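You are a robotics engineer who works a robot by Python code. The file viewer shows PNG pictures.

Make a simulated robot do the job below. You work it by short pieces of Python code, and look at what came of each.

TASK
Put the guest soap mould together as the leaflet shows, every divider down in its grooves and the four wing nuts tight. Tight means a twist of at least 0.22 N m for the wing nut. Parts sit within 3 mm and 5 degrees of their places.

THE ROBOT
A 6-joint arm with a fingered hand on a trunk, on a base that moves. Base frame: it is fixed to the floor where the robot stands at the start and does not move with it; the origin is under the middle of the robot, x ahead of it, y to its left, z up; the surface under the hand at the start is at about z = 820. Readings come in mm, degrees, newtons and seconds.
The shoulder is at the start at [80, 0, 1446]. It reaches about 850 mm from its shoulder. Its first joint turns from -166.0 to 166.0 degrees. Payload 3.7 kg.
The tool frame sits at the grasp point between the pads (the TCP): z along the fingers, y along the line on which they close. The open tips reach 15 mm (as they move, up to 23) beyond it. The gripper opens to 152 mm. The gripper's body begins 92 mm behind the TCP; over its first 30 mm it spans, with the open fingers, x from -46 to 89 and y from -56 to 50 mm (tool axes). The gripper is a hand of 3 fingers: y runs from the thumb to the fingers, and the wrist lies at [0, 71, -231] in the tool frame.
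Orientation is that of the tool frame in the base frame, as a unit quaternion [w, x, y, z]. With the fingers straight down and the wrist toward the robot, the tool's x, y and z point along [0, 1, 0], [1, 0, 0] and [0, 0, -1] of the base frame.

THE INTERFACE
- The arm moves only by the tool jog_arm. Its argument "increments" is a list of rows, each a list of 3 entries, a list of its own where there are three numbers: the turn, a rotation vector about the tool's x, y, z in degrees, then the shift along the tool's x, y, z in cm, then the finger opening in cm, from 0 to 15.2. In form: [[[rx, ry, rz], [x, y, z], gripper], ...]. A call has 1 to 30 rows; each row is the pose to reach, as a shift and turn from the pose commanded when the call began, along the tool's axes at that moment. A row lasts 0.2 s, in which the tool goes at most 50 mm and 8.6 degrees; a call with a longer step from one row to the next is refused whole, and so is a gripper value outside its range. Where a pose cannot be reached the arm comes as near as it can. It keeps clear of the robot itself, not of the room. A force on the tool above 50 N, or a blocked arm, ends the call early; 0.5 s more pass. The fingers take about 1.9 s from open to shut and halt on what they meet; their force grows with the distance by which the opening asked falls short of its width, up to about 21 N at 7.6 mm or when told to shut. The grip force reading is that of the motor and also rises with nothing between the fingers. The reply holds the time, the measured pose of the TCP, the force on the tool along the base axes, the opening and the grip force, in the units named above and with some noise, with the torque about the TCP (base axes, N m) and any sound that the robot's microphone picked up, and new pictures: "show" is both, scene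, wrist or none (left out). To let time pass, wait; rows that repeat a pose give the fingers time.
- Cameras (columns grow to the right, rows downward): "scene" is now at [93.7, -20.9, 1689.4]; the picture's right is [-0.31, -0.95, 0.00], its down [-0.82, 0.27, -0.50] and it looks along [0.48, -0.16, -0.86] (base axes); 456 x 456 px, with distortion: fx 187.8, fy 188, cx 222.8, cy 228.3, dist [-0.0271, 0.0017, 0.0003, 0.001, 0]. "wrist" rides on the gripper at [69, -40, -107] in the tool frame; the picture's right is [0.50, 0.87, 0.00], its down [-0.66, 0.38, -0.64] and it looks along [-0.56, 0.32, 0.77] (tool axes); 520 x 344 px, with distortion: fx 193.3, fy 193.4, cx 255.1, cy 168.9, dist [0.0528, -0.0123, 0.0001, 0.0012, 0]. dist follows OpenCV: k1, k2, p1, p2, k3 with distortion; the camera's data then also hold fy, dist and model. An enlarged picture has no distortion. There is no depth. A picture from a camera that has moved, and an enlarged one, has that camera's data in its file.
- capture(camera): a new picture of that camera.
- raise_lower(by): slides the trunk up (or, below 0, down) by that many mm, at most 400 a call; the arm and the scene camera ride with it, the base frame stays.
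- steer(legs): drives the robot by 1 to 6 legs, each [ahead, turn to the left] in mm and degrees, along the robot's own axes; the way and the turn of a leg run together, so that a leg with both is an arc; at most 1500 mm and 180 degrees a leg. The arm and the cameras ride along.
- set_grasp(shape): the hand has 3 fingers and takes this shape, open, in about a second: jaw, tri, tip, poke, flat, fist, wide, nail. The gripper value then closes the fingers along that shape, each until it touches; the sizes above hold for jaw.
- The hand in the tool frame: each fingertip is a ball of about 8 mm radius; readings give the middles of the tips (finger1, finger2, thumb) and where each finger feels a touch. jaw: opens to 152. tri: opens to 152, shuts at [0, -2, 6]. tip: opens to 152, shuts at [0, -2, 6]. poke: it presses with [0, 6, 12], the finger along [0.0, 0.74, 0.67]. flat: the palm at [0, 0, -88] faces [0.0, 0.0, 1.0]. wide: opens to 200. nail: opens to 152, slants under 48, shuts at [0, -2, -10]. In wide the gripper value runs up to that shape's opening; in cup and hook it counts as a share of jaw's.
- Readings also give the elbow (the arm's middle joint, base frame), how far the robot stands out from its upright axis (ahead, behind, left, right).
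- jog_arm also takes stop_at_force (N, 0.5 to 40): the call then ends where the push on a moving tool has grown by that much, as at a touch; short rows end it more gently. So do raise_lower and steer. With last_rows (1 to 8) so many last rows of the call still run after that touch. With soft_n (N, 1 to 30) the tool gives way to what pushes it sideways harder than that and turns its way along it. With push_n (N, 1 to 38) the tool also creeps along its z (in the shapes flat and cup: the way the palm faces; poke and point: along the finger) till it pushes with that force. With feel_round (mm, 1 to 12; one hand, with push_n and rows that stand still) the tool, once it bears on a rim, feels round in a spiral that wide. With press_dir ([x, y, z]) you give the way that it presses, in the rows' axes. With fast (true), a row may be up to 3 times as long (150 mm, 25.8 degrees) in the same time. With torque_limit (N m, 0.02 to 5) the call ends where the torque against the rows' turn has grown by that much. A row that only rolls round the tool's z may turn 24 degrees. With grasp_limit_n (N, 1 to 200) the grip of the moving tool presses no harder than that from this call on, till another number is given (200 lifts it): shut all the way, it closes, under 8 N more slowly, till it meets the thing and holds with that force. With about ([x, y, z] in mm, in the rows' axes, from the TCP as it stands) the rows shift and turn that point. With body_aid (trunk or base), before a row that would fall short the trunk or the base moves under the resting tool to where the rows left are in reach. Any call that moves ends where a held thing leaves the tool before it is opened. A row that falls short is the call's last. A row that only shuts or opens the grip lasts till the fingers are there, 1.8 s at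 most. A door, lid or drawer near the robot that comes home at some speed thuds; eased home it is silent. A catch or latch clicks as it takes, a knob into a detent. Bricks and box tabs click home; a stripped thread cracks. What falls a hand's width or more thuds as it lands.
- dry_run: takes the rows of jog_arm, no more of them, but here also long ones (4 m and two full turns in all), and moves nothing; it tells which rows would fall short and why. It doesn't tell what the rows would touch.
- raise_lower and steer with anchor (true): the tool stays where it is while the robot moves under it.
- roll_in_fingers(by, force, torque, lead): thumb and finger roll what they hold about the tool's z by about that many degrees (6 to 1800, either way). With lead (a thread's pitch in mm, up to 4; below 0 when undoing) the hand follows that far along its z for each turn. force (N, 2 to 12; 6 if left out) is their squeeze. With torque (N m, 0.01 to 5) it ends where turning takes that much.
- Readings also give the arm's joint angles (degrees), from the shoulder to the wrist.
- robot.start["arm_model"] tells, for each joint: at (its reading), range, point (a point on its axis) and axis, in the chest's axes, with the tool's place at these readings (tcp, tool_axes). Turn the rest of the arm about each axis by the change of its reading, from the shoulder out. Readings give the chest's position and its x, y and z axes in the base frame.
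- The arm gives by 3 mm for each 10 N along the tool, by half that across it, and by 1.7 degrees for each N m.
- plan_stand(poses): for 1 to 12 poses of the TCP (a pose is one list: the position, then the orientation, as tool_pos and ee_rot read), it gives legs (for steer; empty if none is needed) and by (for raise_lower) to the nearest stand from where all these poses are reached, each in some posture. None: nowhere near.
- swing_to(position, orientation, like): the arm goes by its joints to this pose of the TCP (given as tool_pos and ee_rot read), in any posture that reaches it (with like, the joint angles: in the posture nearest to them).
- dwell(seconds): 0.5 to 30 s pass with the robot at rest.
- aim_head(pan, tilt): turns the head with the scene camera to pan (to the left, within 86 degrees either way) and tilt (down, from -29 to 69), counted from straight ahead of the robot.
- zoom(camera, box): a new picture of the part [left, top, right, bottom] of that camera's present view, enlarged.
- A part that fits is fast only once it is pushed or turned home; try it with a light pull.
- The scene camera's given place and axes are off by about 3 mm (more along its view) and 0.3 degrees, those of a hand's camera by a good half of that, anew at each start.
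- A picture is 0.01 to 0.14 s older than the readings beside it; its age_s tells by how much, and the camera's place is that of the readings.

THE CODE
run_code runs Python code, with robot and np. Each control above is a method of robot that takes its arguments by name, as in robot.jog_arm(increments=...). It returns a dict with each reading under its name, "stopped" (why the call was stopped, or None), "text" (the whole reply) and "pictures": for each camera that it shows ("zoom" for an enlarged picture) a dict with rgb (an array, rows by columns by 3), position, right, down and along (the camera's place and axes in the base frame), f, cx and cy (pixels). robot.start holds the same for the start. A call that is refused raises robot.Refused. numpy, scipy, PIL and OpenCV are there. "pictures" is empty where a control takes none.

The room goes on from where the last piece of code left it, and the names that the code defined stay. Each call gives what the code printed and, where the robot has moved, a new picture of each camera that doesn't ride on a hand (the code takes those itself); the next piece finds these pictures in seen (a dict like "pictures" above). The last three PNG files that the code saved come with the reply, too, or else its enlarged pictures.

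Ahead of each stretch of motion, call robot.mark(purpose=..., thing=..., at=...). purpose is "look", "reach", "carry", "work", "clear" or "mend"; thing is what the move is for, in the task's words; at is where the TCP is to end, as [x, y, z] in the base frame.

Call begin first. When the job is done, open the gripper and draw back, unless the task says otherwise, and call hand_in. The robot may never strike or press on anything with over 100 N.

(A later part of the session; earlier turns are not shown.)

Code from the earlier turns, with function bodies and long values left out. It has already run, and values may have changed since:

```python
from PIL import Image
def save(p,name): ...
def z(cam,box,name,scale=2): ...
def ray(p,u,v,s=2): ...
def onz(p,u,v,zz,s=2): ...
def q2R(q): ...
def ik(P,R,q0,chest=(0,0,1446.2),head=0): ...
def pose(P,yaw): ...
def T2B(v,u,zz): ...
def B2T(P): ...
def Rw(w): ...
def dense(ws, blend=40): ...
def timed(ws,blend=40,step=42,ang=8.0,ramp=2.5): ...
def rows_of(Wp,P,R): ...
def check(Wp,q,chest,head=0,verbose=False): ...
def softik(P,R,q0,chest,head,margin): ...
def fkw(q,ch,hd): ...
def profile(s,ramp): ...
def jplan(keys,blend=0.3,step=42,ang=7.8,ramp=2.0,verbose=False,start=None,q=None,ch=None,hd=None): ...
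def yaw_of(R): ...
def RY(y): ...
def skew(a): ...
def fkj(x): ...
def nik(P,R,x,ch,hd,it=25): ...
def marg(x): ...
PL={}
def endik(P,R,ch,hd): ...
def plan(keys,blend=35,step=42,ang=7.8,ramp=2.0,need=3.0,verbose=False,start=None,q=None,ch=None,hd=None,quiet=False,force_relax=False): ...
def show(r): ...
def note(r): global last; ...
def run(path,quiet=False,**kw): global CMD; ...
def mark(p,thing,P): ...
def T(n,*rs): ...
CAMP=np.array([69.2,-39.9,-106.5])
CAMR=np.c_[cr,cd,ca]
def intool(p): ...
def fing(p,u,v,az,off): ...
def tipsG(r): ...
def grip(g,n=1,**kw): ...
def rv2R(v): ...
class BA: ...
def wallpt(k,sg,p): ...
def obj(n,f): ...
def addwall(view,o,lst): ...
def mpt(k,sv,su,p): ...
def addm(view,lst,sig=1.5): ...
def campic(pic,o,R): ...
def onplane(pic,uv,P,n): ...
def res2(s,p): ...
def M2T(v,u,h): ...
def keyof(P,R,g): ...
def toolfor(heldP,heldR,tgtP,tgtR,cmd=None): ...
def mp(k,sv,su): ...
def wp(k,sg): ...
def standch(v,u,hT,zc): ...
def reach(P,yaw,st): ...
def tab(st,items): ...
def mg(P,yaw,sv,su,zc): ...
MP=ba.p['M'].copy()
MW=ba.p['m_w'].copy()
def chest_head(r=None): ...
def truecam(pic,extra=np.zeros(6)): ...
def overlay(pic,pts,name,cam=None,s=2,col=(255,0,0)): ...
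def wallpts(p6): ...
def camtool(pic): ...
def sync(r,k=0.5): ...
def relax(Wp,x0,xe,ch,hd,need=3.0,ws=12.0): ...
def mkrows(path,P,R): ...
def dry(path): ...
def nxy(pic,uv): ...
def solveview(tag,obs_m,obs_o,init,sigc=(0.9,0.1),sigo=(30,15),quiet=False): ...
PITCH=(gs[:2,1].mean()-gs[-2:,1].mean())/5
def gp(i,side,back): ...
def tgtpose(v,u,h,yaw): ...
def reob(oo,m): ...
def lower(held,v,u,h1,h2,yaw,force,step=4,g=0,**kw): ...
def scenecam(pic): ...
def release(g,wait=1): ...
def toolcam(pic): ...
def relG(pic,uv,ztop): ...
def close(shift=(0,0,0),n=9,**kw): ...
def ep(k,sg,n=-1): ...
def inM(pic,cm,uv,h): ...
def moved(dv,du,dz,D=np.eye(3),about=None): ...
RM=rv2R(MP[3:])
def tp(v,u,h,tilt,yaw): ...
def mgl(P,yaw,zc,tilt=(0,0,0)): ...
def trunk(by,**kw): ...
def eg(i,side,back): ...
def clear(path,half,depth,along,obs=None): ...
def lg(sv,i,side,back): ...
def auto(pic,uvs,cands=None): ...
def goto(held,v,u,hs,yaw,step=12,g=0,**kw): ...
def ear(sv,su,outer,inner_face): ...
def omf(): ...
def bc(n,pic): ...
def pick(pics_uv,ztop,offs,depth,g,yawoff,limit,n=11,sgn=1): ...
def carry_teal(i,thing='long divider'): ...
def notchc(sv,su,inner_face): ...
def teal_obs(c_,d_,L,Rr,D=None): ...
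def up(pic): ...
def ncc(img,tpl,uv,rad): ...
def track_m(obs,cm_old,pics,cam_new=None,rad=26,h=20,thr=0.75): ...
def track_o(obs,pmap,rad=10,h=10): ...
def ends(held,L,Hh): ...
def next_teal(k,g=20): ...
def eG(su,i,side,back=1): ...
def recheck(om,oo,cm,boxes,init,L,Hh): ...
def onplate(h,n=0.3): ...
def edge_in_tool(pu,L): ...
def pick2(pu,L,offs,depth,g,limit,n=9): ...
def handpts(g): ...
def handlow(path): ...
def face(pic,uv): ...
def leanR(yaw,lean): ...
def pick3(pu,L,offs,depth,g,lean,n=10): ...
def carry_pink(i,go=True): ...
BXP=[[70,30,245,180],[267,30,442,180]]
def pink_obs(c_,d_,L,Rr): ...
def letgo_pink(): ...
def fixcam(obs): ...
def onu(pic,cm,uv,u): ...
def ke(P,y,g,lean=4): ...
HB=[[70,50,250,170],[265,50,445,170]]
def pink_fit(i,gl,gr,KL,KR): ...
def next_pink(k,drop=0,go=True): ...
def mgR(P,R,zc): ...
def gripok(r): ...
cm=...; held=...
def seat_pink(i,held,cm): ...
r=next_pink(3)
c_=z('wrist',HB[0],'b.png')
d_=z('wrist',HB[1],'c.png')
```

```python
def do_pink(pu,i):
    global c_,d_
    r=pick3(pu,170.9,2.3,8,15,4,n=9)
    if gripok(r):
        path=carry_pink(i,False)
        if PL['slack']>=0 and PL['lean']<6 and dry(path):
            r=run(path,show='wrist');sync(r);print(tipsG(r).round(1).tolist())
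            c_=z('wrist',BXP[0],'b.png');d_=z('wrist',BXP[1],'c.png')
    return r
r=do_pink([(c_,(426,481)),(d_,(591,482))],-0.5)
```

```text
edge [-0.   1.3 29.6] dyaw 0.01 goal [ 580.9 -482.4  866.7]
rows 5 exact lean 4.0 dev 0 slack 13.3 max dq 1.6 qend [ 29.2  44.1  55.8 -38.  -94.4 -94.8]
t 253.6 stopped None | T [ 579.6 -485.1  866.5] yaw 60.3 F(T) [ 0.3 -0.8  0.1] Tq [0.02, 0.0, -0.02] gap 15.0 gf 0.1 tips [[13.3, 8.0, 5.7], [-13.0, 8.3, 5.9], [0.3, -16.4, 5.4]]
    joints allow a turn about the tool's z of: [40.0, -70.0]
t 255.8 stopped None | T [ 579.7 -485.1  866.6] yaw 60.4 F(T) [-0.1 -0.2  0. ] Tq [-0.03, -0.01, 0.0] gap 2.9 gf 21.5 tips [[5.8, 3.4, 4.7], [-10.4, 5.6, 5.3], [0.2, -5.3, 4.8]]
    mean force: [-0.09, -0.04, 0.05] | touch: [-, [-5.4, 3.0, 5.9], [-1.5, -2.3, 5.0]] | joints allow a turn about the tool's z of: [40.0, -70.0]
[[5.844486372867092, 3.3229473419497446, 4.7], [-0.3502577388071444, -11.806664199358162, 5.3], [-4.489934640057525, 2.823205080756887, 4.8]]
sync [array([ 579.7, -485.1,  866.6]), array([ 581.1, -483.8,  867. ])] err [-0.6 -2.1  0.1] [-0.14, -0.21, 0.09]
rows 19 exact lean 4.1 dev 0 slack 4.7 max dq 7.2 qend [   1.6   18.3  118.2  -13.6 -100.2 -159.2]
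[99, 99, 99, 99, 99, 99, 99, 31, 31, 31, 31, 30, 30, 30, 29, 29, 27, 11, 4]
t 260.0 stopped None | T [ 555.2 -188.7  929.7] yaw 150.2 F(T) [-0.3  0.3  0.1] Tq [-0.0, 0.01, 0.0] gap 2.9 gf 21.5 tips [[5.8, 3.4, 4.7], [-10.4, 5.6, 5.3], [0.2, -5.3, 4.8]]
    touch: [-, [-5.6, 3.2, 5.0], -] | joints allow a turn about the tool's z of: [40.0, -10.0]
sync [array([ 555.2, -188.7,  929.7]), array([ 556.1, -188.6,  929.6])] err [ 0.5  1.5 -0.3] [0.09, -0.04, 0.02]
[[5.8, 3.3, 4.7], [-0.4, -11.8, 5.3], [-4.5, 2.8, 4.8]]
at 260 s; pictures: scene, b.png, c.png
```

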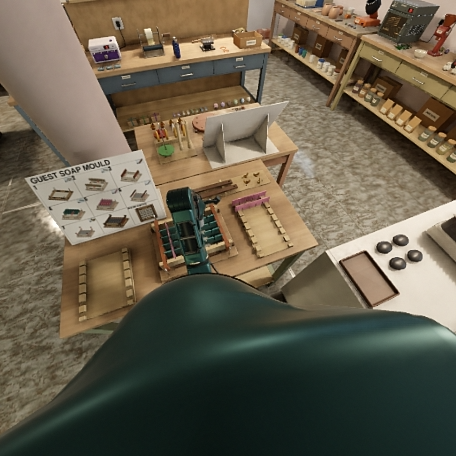

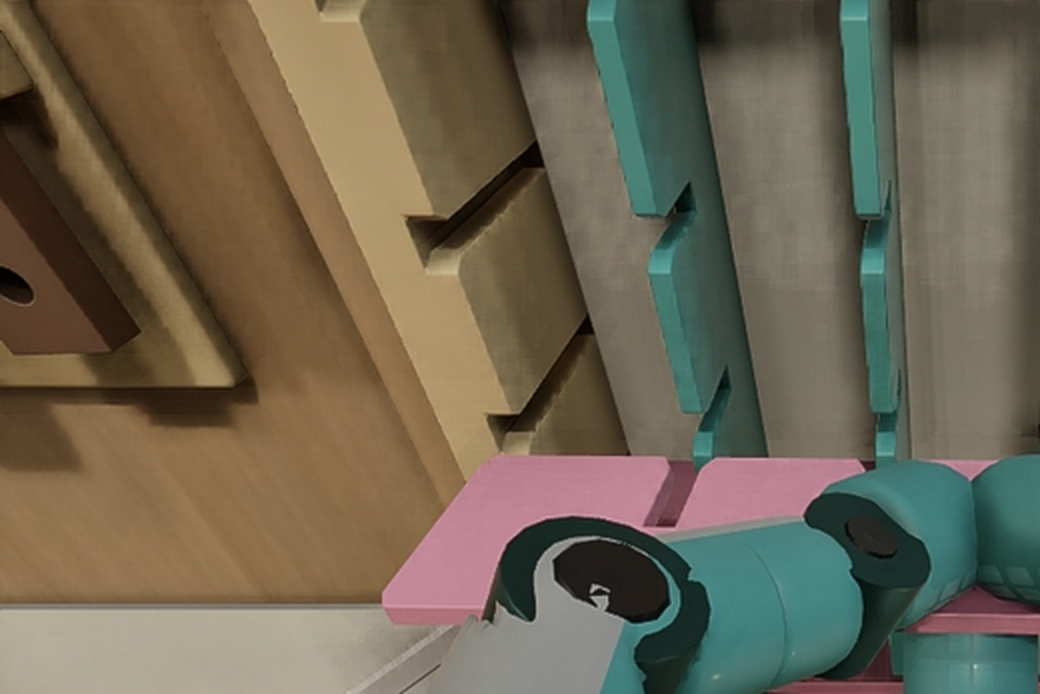

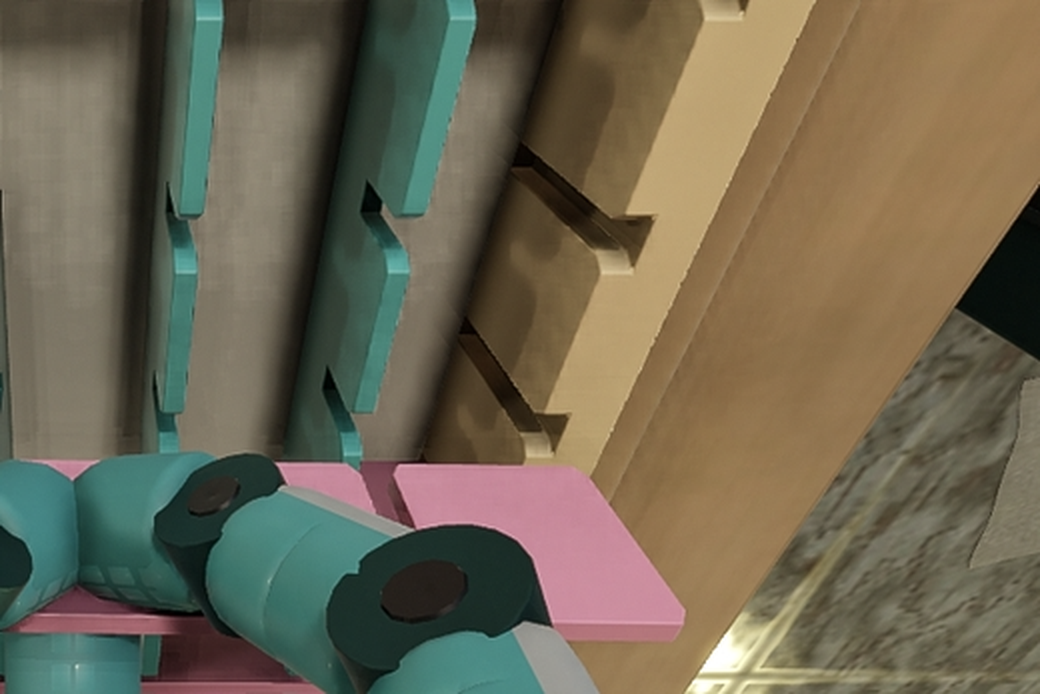

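```python
held,cm=pink_fit(-0.5,[(403,215),(426,275),(485,413),(321,22)],[(655,214),(631,274),(571,412),(741,21)],
   {'t':(384,609),'tn':(392,624),'e2':(382,595),'e1':(481,464),'b':(499,456),'mo':(665,457),'mi':(715,458)},
   {'t':(683,624),'tn':(675,640),'e2':(685,611),'e1':(589,474),'b':(572,466),'mo':(399,464),'mi':(348,463)})
BARPICS=[(z('wrist',[0,0,140,140],'a.png'),cm)]
hm=RM.T@(held[0]-MP[:3])
if abs(hm[0])<4 and abs(hm[1]+0.5*PITCH)<4:
    r=seat_pink(-0.5,held,cm)
    c_=z('wrist',[60,50,255,200],'b.png');d_=z('wrist',[257,50,452,200],'c.png')
```

```text
pink cam [-0.56, 0.26, -1.54, -0.02, -0.06, 0.11] 
  obj in mould [0.78, -15.89, 96.44] tilt [1.28, 1.31, 0.19] sd [0.39, 0.18, 0.21, 0.26, 0.28, 0.2] rms 0.63 bad []
bottom ends [array([ 87. , -14.7,  53.2]), array([-87.3, -15.3,  57.1])]
depth 9.5
rows 11 exact lean 3.7 dev 0 slack 10.0 max dq 1.6 qend [   0.8   13.5  115.1  -14.9  -91.2 -157. ]
t 262.6 stopped None | T [ 554.3 -190.4  891.7] yaw 149.9 F(T) [ 0.  -0.1 -0.2] Tq [0.03, -0.01, 0.0] gap 2.9 gf 20.9 tips [[5.8, 3.4, 4.7], [-10.4, 5.6, 5.3], [0.2, -5.3, 4.8]]
    touch: [-, [-6.4, 3.3, 4.8], -] | joints allow a turn about the tool's z of: [50.0, -10.0]
asked to sink 38.0, sank 38.0
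t 263.9 stopped None | T [ 554.5 -190.3  907. ] yaw 149.9 F(T) [0.1 0.5 0.2] Tq [-0.01, 0.01, -0.02] gap 16.9 gf 0.1 tips [[13.4, 7.0, 6.5], [-16.0, 8.6, 5.9], [0.1, -15.4, 5.3]]
    joints allow a turn about the tool's z of: [50.0, -10.0]
at 264 s; pictures: scene, a.png, b.png, c.png
```

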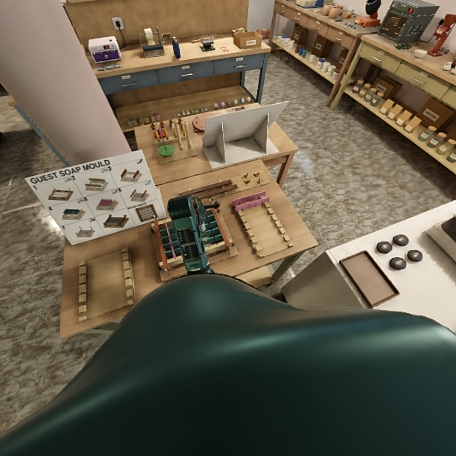

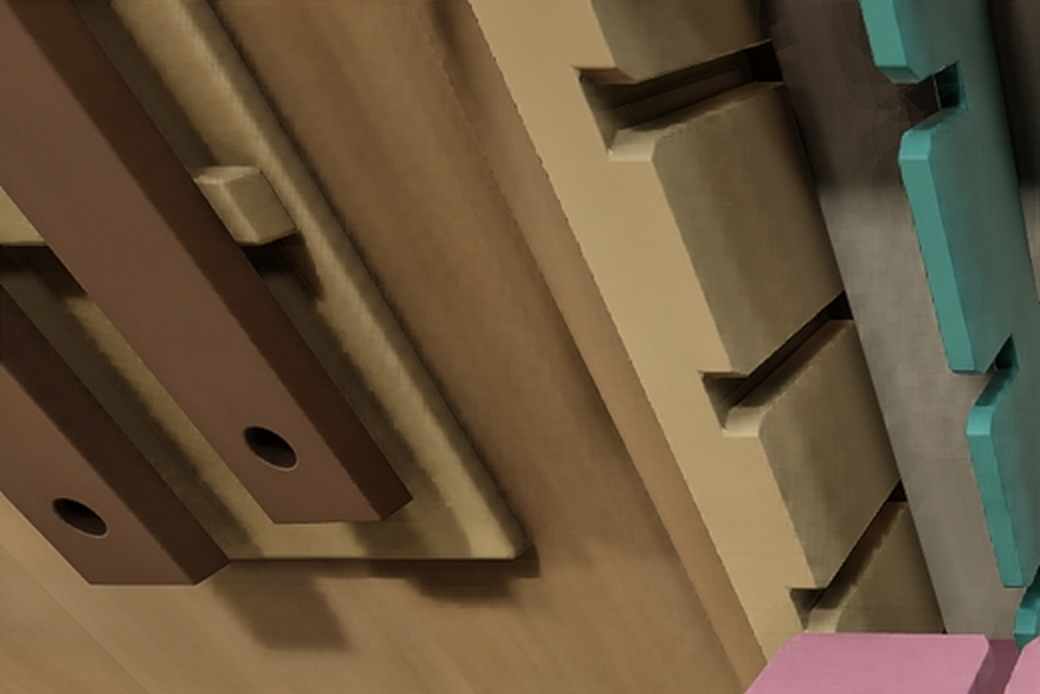

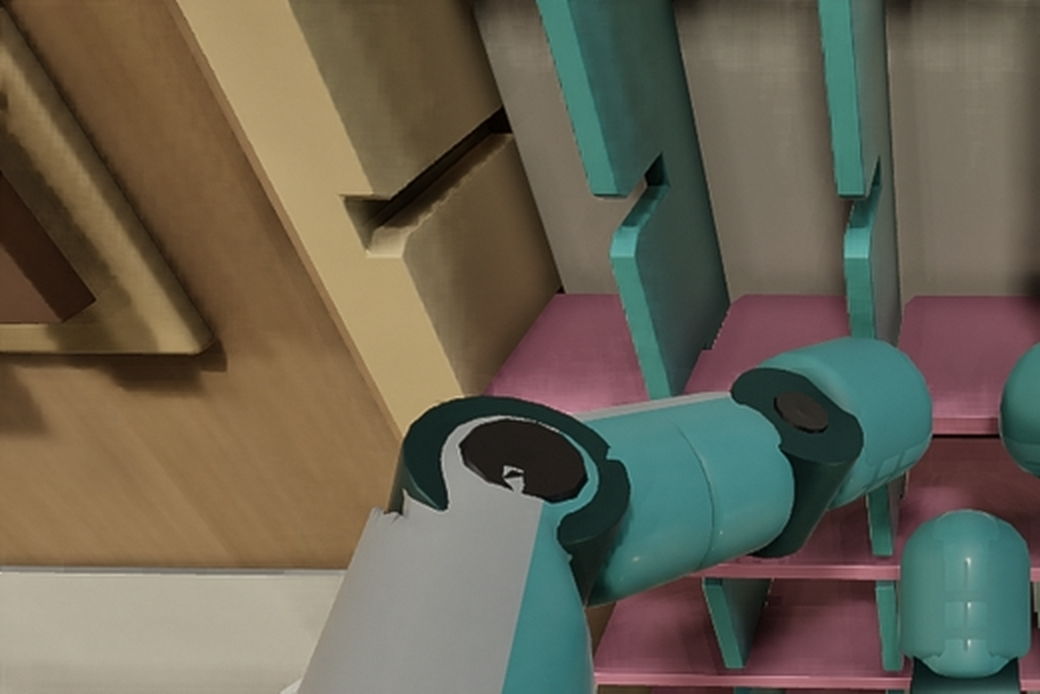

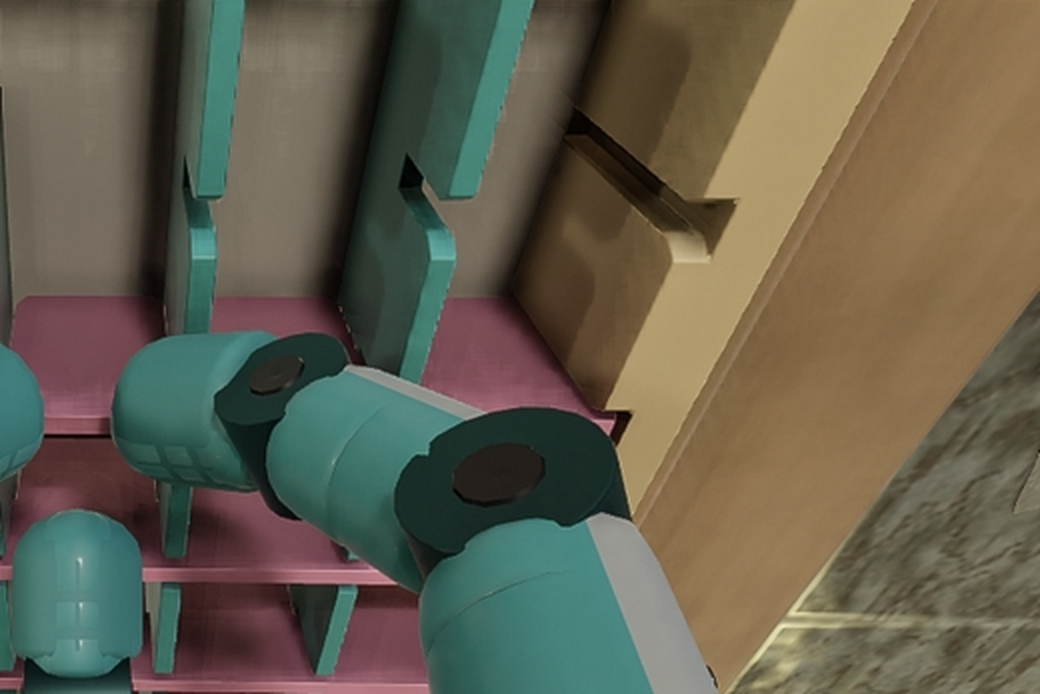

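```python
r=next_pink(4)
save(r['pictures']['wrist'],'a.png');c_=z('wrist',HB[0],'b.png');d_=z('wrist',HB[1],'c.png')
```

```text
rows 15 exact lean 4.0 dev 0 slack 11.2 max dq 10.5 qend [ 27.1  53.8  42.8 -38.1 -93.1 -91.2]
[898, 910, 910, 910, 910, 910, 910, 910, 910, 910, 910, 910, 909, 893, 883]
t 267.3 stopped None | T [ 617.3 -483.   897.8] yaw 60.0 F(T) [-0.1  1.1  0.1] Tq [-0.01, -0.02, 0.0] gap 15.6 gf 0.1 tips [[12.8, 7.3, 6.2], [-14.2, 7.6, 6.0], [0.7, -16.1, 6.3]]
    joints allow a turn about the tool's z of: [10.0, -70.0]
sync [array([ 617.3, -483. ,  897.8]), array([ 619.5, -483.1,  898.6])] err [-1.4 -0.6 -0.8] [-0.06, 0.04, -0.18]
at 267 s; pictures: scene, a.png, b.png, c.png
```

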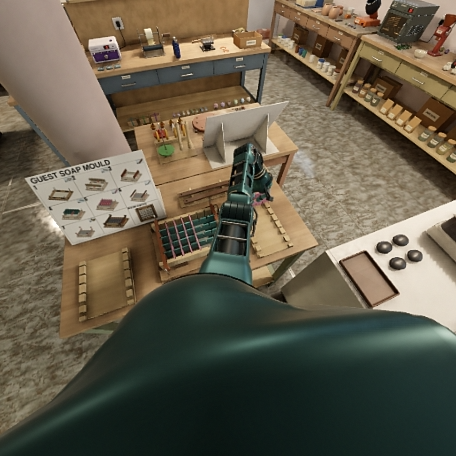

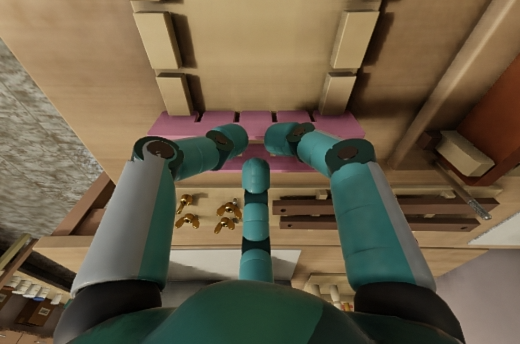

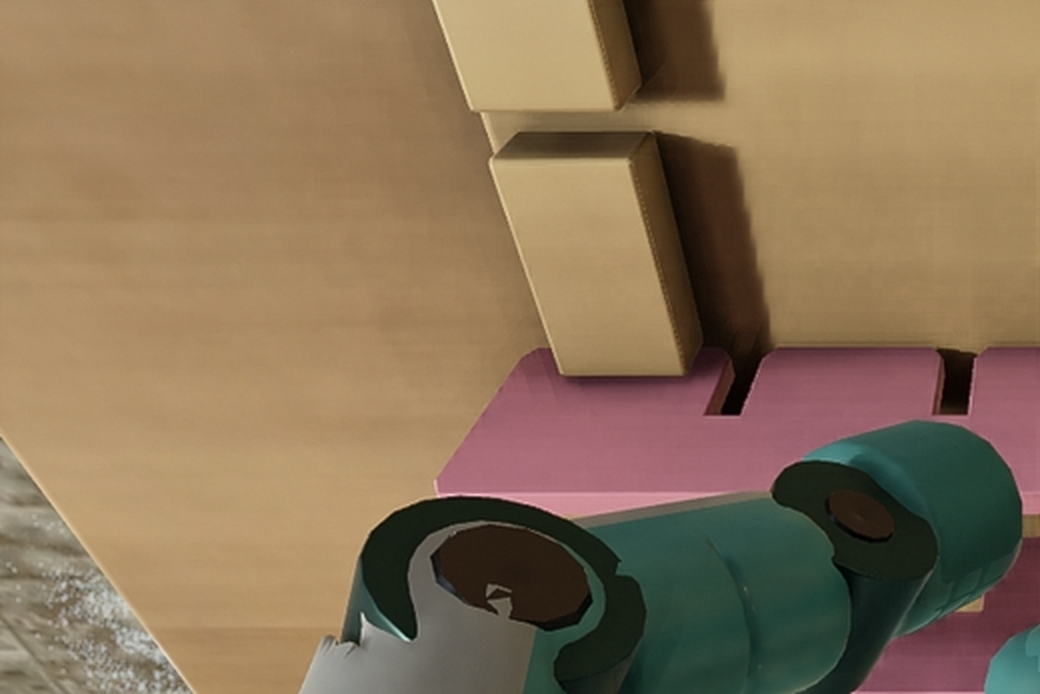

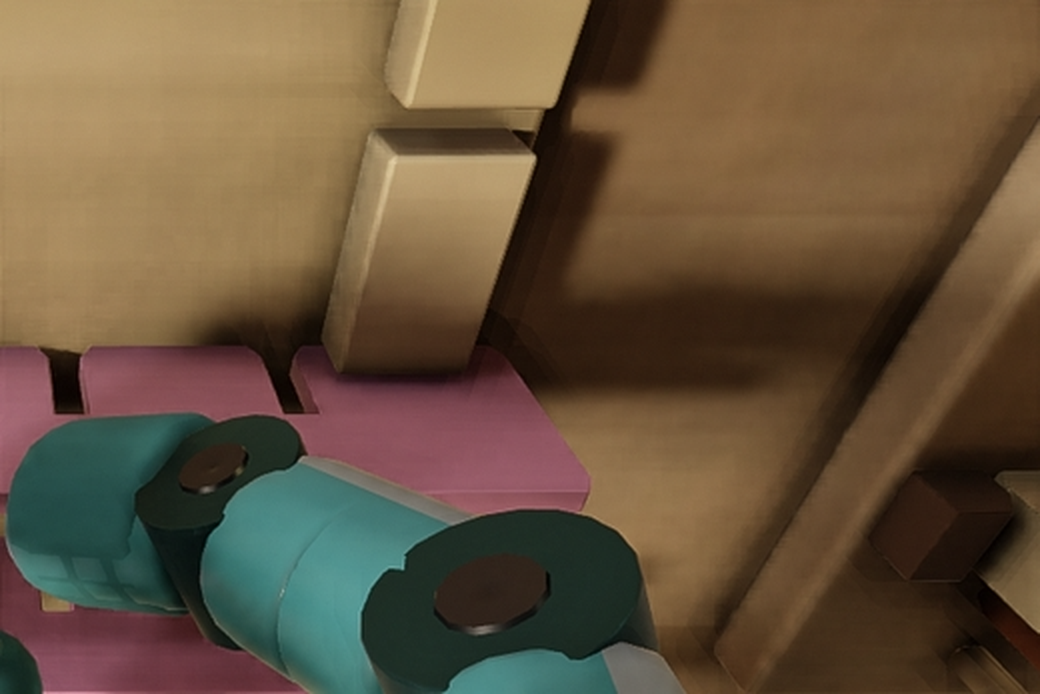

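```python
V4={'nuts':z('wrist',[165,180,255,240],'n.png'),'barR':z('wrist',[262,180,352,240],'n.png'),'barL':z('wrist',[395,180,500,250],'n.png')}
r=do_pink([(c_,(435,493)),(d_,(588,491))],-1.5)
```

```text
edge [ 0.3 -0.5 30. ] dyaw 0.16 goal [ 619.1 -482.6  866.6]
rows 5 exact lean 4.0 dev 0 slack 19.4 max dq 2.9 qend [ 27.1  54.7  33.7 -38.1 -86.6 -86.2]
t 269.1 stopped None | T [ 618.2 -480.7  867.3] yaw 60.1 F(T) [-0.4  0.5  0.3] Tq [-0.03, -0.0, -0.02] gap 15.6 gf 0.1 tips [[12.8, 7.3, 6.2], [-14.2, 7.6, 6.0], [0.7, -16.1, 6.3]]
    joints allow a turn about the tool's z of: [10.0, -70.0]
t 271.2 stopped None | T [ 618.2 -480.7  867.3] yaw 60.1 F(T) [ 0.4 -0.3  0.1] Tq [-0.01, -0.01, 0.04] gap 1.6 gf 20.8 tips [[5.6, 3.1, 5.4], [-10.8, 5.6, 6.7], [-0.3, -6.4, 5.0]]
    mean force: [-0.05, 0.13, 0.25] | touch: [-, [-6.2, 3.4, 5.8], [-1.2, -1.4, 5.2]] | joints allow a turn about the tool's z of: [10.0, -70.0]
[[5.48467875173176, 3.299742261192857, 5.4], [-0.5502577388071446, -12.153074360871939, 6.7], [-5.692562584220408, 2.940192378864668, 5.0]]
sync [array([ 618.2, -480.7,  867.3]), array([ 620.2, -481.4,  868.8])] err [0.1 1.5 1.4] [-0.2, -0.0, -0.18]
rows 18 exact lean 4.0 dev 0 slack 5.8 max dq 10.3 qend [   7.2   18.8  117.4  -10.2  -99.  -162.9]
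[99, 99, 99, 99, 99, 99, 99, 31, 31, 31, 30, 30, 30, 29, 29, 28, 11, 4]
t 275.3 stopped None | T [ 553.9 -223.5  930.1] yaw 150.2 F(T) [ 0.5  0.  -0.3] Tq [0.02, -0.02, -0.02] gap 1.7 gf 20.7 tips [[5.6, 3.1, 5.4], [-9.6, 5.4, 5.4], [-0.3, -6.4, 5.0]]
    touch: [-, [-5.9, 2.9, 6.2], [-1.5, -2.7, 5.2]] | joints allow a turn about the tool's z of: [40.0, -10.0]
sync [array([ 553.9, -223.5,  930.1]), array([ 555.7, -224.6,  931. ])] err [-0.5  0.1  0.5] [0.19, -0.22, 0.02]
[[5.5, 3.3, 5.4], [-0.1, -11.0, 5.4], [-5.7, 2.9, 5.0]]
at 275 s; pictures: scene, n.png, b.png, c.png
```

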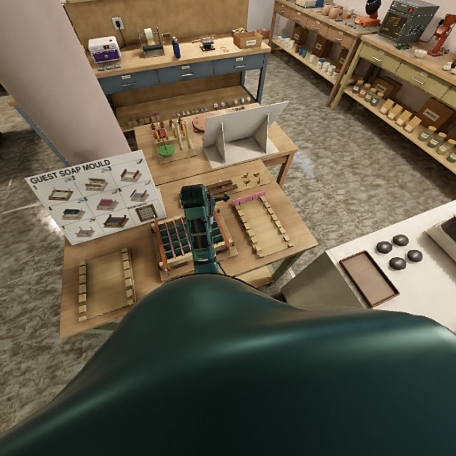

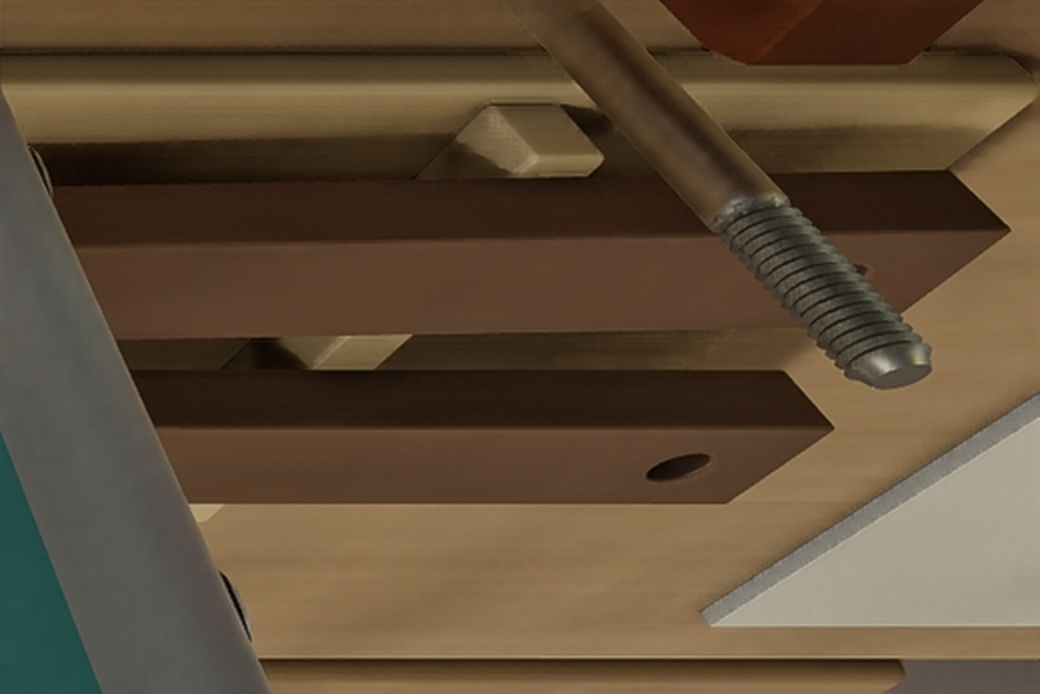

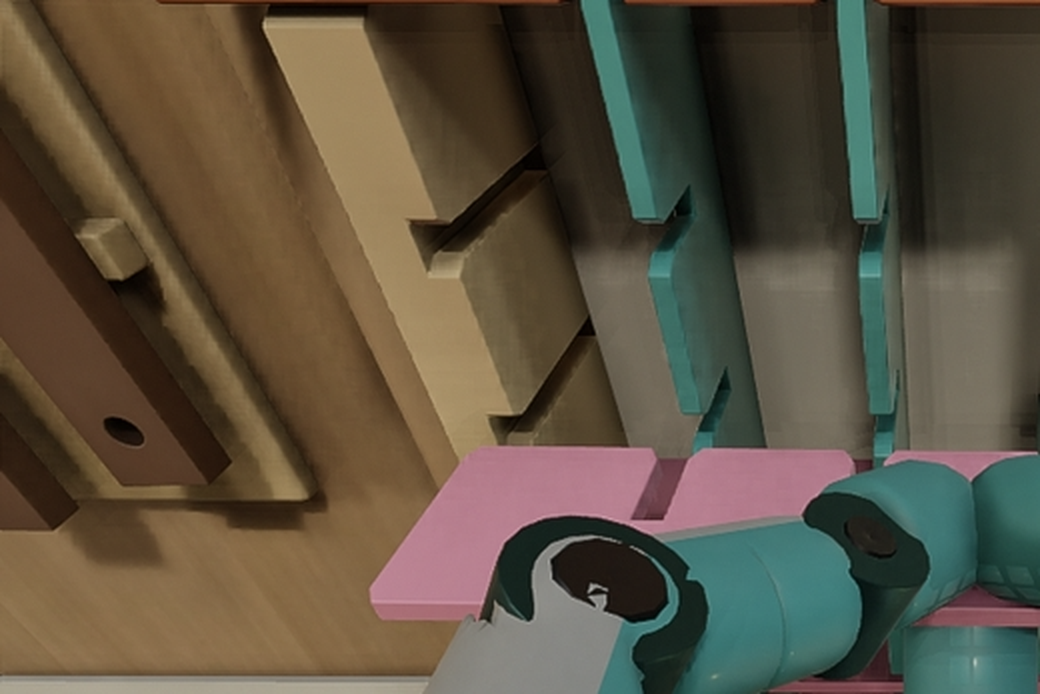

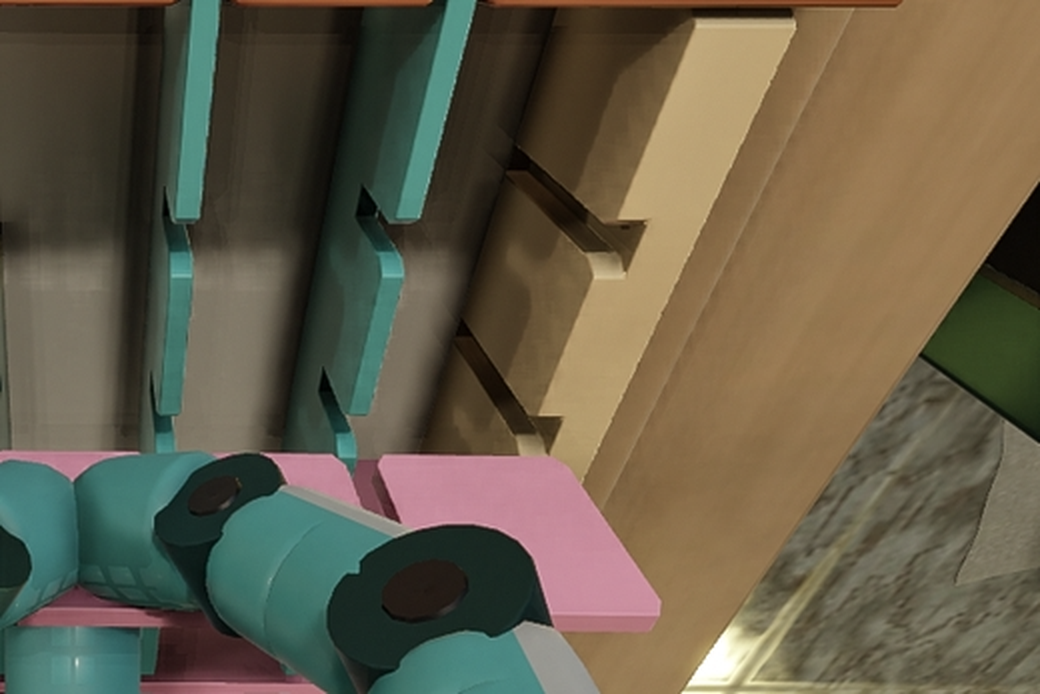

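```python
held,cm=pink_fit(-1.5,[(406,219),(429,278),(487,415),None],[(648,220),(622,277),(562,416),None],
   {'t':(372,603),'tn':(380,618),'e2':(370,589),'e1':(465,455),'b':(484,447),'mo':(652,448),'mi':(701,449)},
   {'t':(659,617),'tn':(651,631),'e2':(661,603),'e1':(567,465),'b':(551,457),'mo':(381,455),'mi':(335,454)})
BARPICS.append((z('wrist',[0,0,140,140],'a.png'),cm))
hm=RM.T@(held[0]-MP[:3])
if abs(hm[0])<4 and abs(hm[1]+1.5*PITCH)<4:
    r=seat_pink(-1.5,held,cm)
    c_=z('wrist',[60,50,255,200],'b.png');d_=z('wrist',[257,50,452,200],'c.png')
```

```text
pink cam [-0.48, 0.7, -0.91, -0.01, -0.05, 0.11] 
  obj in mould [1.62, -50.86, 95.94] tilt [0.08, 0.2, -0.49] sd [0.4, 0.2, 0.24, 0.27, 0.28, 0.21] rms 0.73 bad []
bottom ends [array([ 88.7, -51.5,  54.3]), array([-85.7, -50.1,  54.9])]
depth 7.8
rows 12 exact lean 4.1 dev 0 slack 5.9 max dq 0.8 qend [   7.3   14.6  113.7   -9.6  -91.  -161.9]
t 278.2 stopped None | T [ 553.6 -225.4  891.3] yaw 150.7 F(T) [-0.1  1.3  0.5] Tq [0.01, 0.03, -0.02] gap 1.7 gf 21.2 tips [[5.6, 3.1, 5.4], [-10.0, 6.2, 7.7], [-0.3, -6.4, 5.0]]
    touch: [-, [-6.2, 2.9, 5.8], -] | joints allow a turn about the tool's z of: [60.0, -10.0]
asked to sink 39.3, sank 38.8
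t 279.4 stopped None | T [ 553.3 -225.9  905.2] yaw 150.7 F(T) [-0.9 -0.1 -0.6] Tq [-0.0, 0.02, -0.02] gap 16.5 gf 0.1 tips [[14.3, 7.9, 6.5], [-14.2, 8.3, 7.2], [0.3, -15.6, 6.0]]
    joints allow a turn about the tool's z of: [50.0, -10.0]
at 279 s; pictures: scene, a.png, b.png, c.png
```

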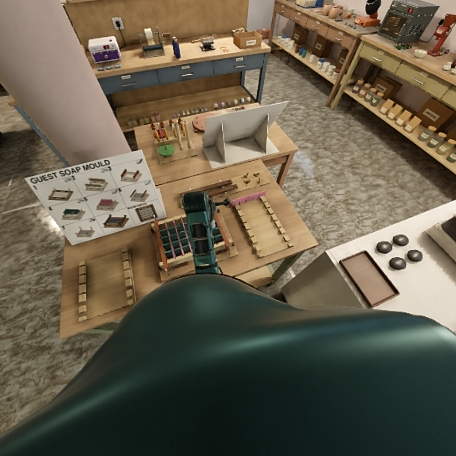

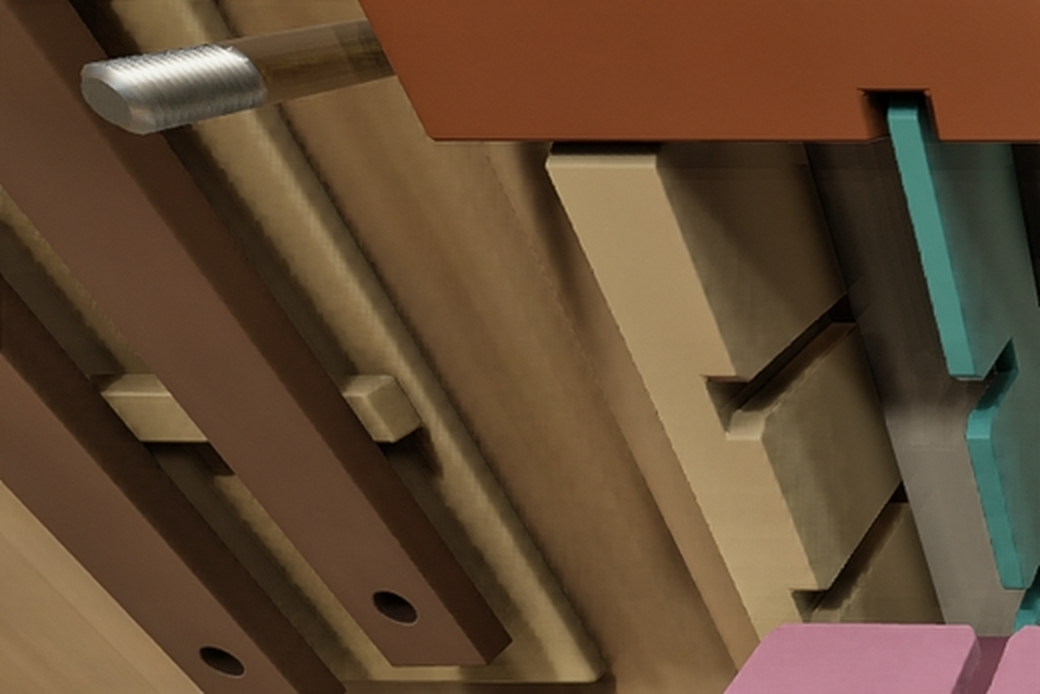

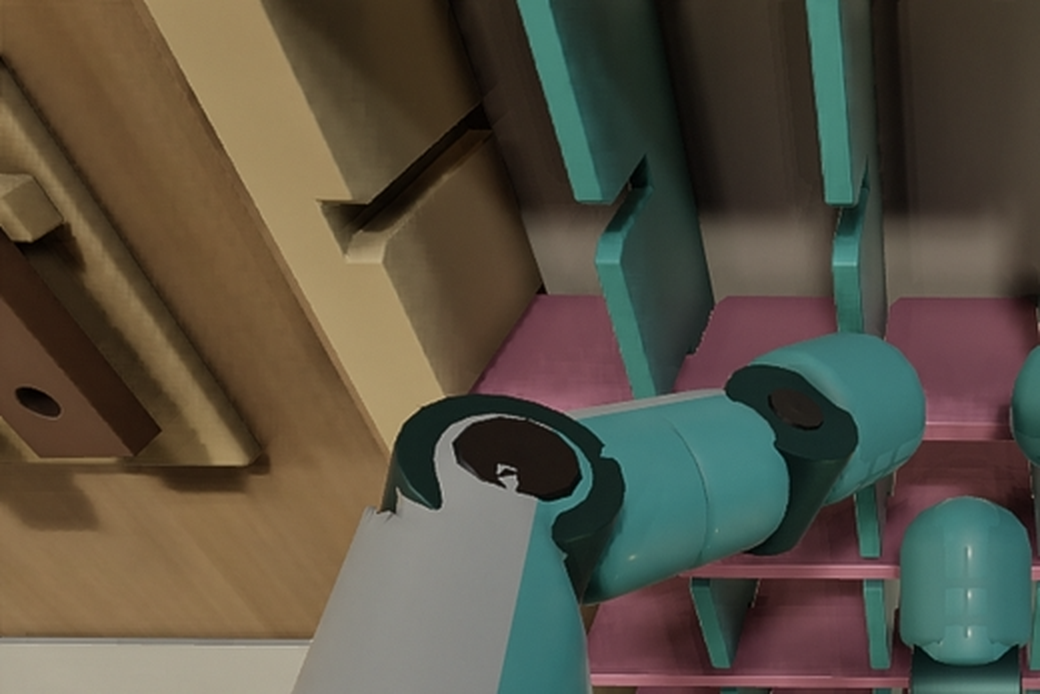

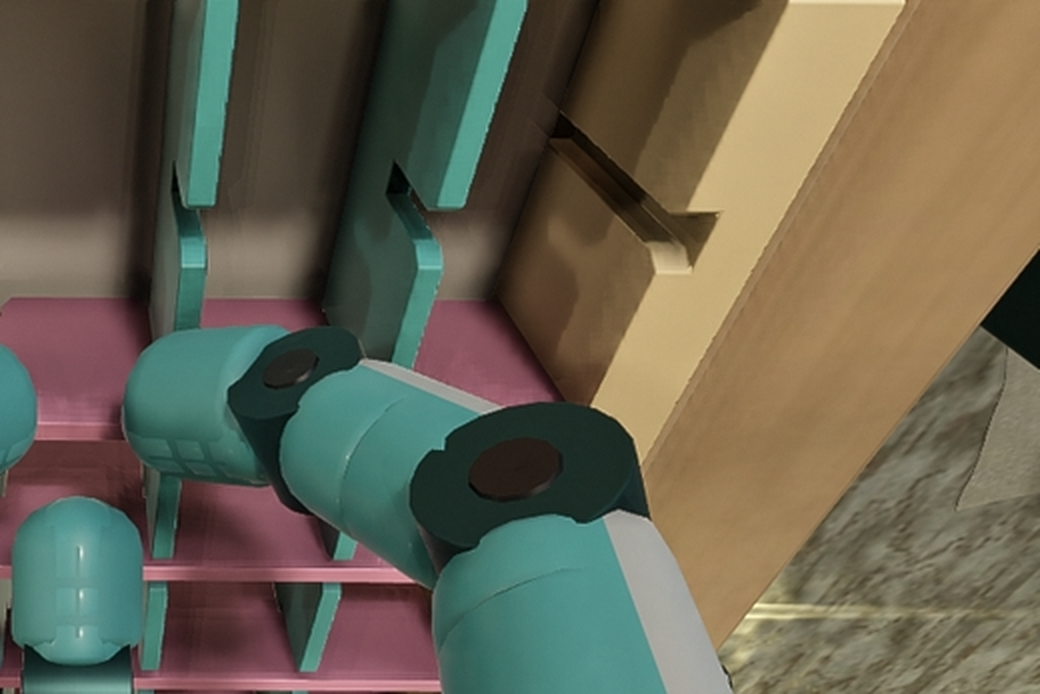

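```python
def sv2(p,name,s=2):
    im=Image.fromarray(np.asarray(p['rgb']).astype('uint8'));im.resize((im.width*s,im.height*s),Image.LANCZOS).save(name)
sv2(V4['nuts'],'a.png');sv2(V4['barR'],'b.png')
S5=z('scene',[200,150,276,226],'c.png')
```

```text
at 279 s; pictures: a.png, b.png, c.png
```

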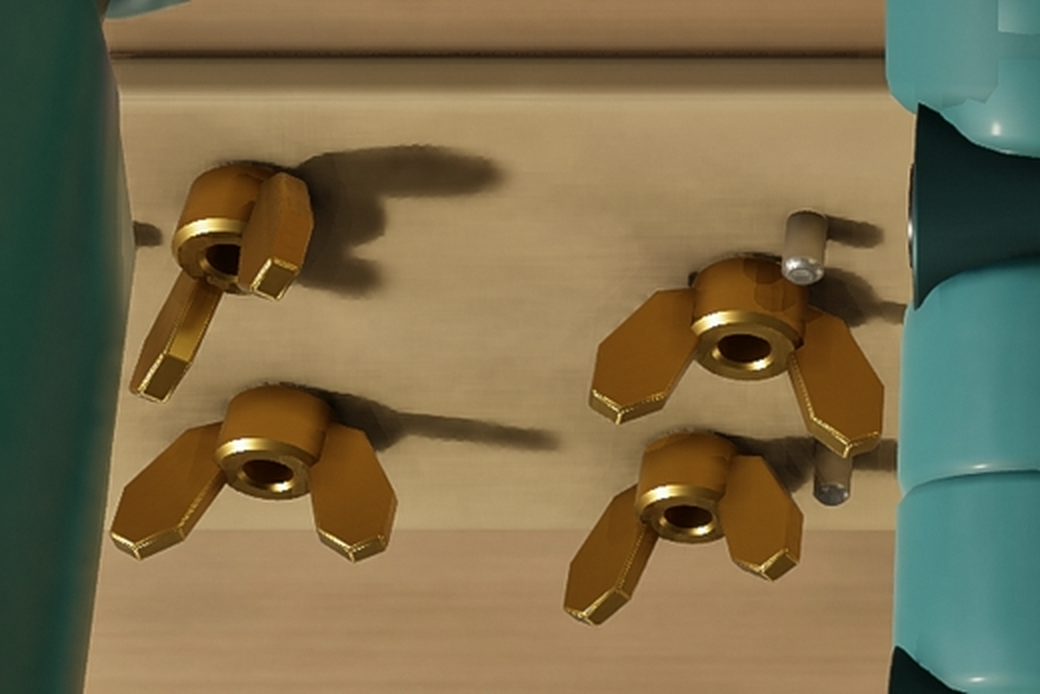

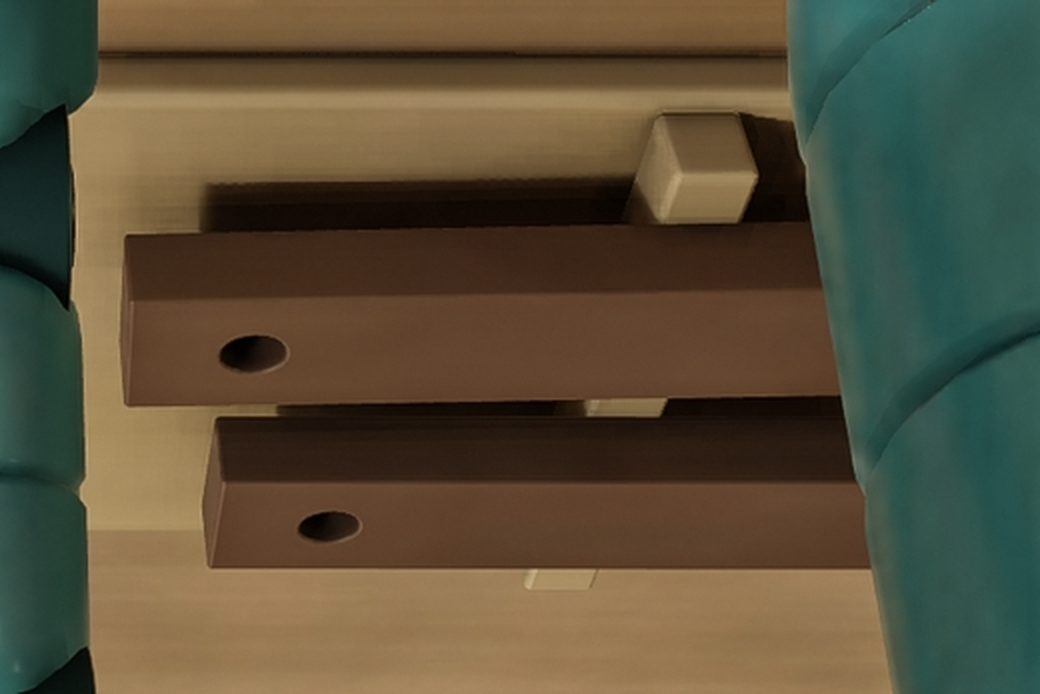

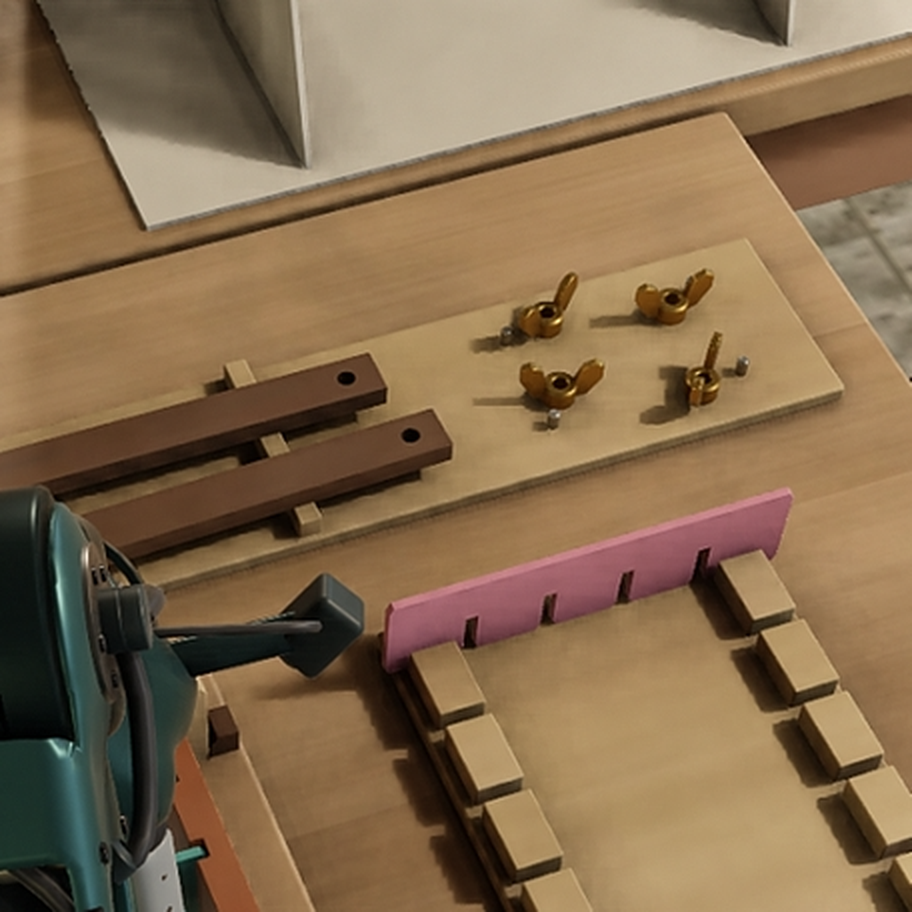

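```python
def tri2(obs):
    A=np.zeros((3,3));b=np.zeros(3);rs=[ray(q,*uv) for q,uv in obs]
    for o,d in rs:
        d=d/np.linalg.norm(d);M=np.eye(3)-np.outer(d,d);A+=M;b+=M@o
    X=np.linalg.solve(A,b);return X,[round(float(np.linalg.norm(np.cross(X-o,d/np.linalg.norm(d)))),1) for o,d in rs]
qn=truecam(V4['nuts']);qR=truecam(V4['barR']);qL=truecam(V4['barL']);qs=scenecam(S5)
q0_=campic(BARPICS[0][0],*BARPICS[0][1]);q1_=campic(BARPICS[1][0],*BARPICS[1][1])
print('far left hole',tri2([(q0_,(79,517)),(q1_,(222,661)),(qL,(678,467))]))
print('far left near corner',tri2([(q0_,(193,584)),(qL,(833,428))]),'far corner',tri2([(q0_,(90,583)),(qL,(727,503))]),'low',tri2([(q0_,(230,560)),(qL,(783,371))]))
print('near left near corner',tri2([(q0_,(379,520)),(q1_,(485,664)),(qL,(1010,230))]),'low',tri2([(q0_,(413,499)),(q1_,(513,642)),(qL,(950,170))]))
print('near left hole',tri2([(q0_,(271,448)),(q1_,(395,607))]))
print('right holes',tri2([(qR,(254,354)),(qs,(411,436))]),tri2([(qR,(329,526)),(qs,(346,379))]))
for n,a,b in (('A',(220,258),(704,377)),('B',(267,472),(673,299)),('C',(745,347),(560,383)),('D',(687,516),(548,313))): print(n,tri2([(qn,a),(qs,b)]))
```

```text
far left hole (array([ 795.9, -184.3,  848.7]), [0.4, 0.4, 0.7])
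far left near corner (array([ 785.2, -169.6,  848.5]), [0.6, 0.6]) far corner (array([ 805.7, -169.9,  848.9]), [0.5, 0.5]) low (array([ 784.8, -169.8,  839.2]), [0.5, 0.5])
near left near corner (array([ 738.2, -183.8,  848.6]), [0.5, 0.6, 1.0]) low (array([ 738.1, -183.3,  838.9]), [0.4, 0.4, 0.9])
near left hole (array([ 751.9, -196.8,  846.4]), [0.0, 0.0])
right holes (array([ 757.9, -444.8,  848.5]), [0.7, 0.7]) (array([ 798.1, -430.8,  847.9]), [0.7, 0.7])
A (array([ 760.2, -584.1,  833.1]), [0.4, 0.4])
B (array([ 804.7, -588.7,  836.3]), [1.1, 1.1])
C (array([ 774. , -520.8,  837.1]), [1.1, 1.1])
D (array([ 814.1, -532.4,  837.6]), [1.0, 1.0])
at 279 s; pictures: none, as the robot has not moved
```

```python
zt=848.5
for n,q,uv in (('nearR hole',qR,(254,354)),('hole l',qR,(221,354)),('hole r',qR,(287,354)),('nearR c1',qR,(131,300)),('nearR c2',qR,(126,406)),('farR hole',qR,(329,526)),('farR c1',qR,(222,481)),('farR c2',qR,(212,567)),('nearL hole',q0_,(271,448)),('nearL hole',q1_,(395,607)),('nearL c2',q0_,(274,523)),('nearL c1',q0_,(379,520)),('farL hole',q0_,(79,517)),('farL hole',qL,(678,467))): print(n,onz(q,*uv,zt).round(1))
print('rail',onz(qR,680,171,839),onz(qR,756,171,839),onz(qR,528,589,839),onz(q1_,355,392,839),onz(q1_,380,442,839))
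# nuts
for zt_ in (837,):
  for n,uv in (('A',(220,258)),('B',(267,472)),('C',(745,347)),('D',(687,516))): print(n,onz(qn,*uv,zt_).round(1))
  print('hub',onz(qn,692,335,836),onz(qn,800,340,836),'bore',onz(qn,718,347,837),onz(qn,771,348,837))
print('wings C',tri2([(qn,(608,408)),(qs,(599,363))]),tri2([(qn,(860,447)),(qs,(526,366))]))
print('wings B',tri2([(qn,(130,547)),(qs,(708,272))]),tri2([(qn,(366,549)),(qs,(643,287))]))
print('pin C',tri2([(qn,(803,270)),(qs,(554,414))]))
w=robot.capture(camera='scene')['pictures']['scene'];S6=z('scene',[270,200,456,386],'a.png')
```

```text
nearR hole [ 756.9 -444.5  848.5]
hole l [ 756.9 -448.4  848.5]
hole r [ 756.8 -440.7  848.5]
nearR c1 [ 746.2 -459.6  848.5]
nearR c2 [ 767.9 -458.8  848.5]
farR hole [ 795.8 -430.8  848.5]
farR c1 [ 784.9 -445.6  848.5]
farR c2 [ 806.4 -444.9  848.5]
nearL hole [ 749.6 -197.7  848.5]
nearL hole [ 749.7 -198.1  848.5]
nearL c2 [ 759.8 -182.9  848.5]
nearL c1 [ 738.9 -183.6  848.5]
farL hole [ 796.9 -184.   848.5]
farL hole [ 794.9 -184.7  848.5]
rail [ 734.5 -397.8  839. ] [ 734.4 -389.2  839. ] [ 829.7 -396.9  839. ] [ 737.5 -238.7  839. ] [ 739.  -229.2  839. ]
A [ 754.6 -581.2  837. ]
B [ 802.8 -587.   837. ]
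C [ 772.9 -519.9  837. ]
D [ 813.9 -531.6  837. ]
hub [ 771.8 -526.6  836. ] [ 772.8 -513.1  836. ] bore [ 772.9 -523.3  837. ] [ 773.1 -516.7  837. ]
wings C (array([ 769.5, -535.8,  848.6]), [0.8, 0.8]) (array([ 778.6, -505.7,  848.4]), [0.8, 0.8])
wings B (array([ 805. , -604.1,  847.2]), [0.9, 0.9]) (array([ 806.4, -573.3,  846.8]), [1.0, 1.0])
pin C (array([ 760.1, -512.4,  835.2]), [0.8, 0.8])
at 279 s; pictures: a.png
```

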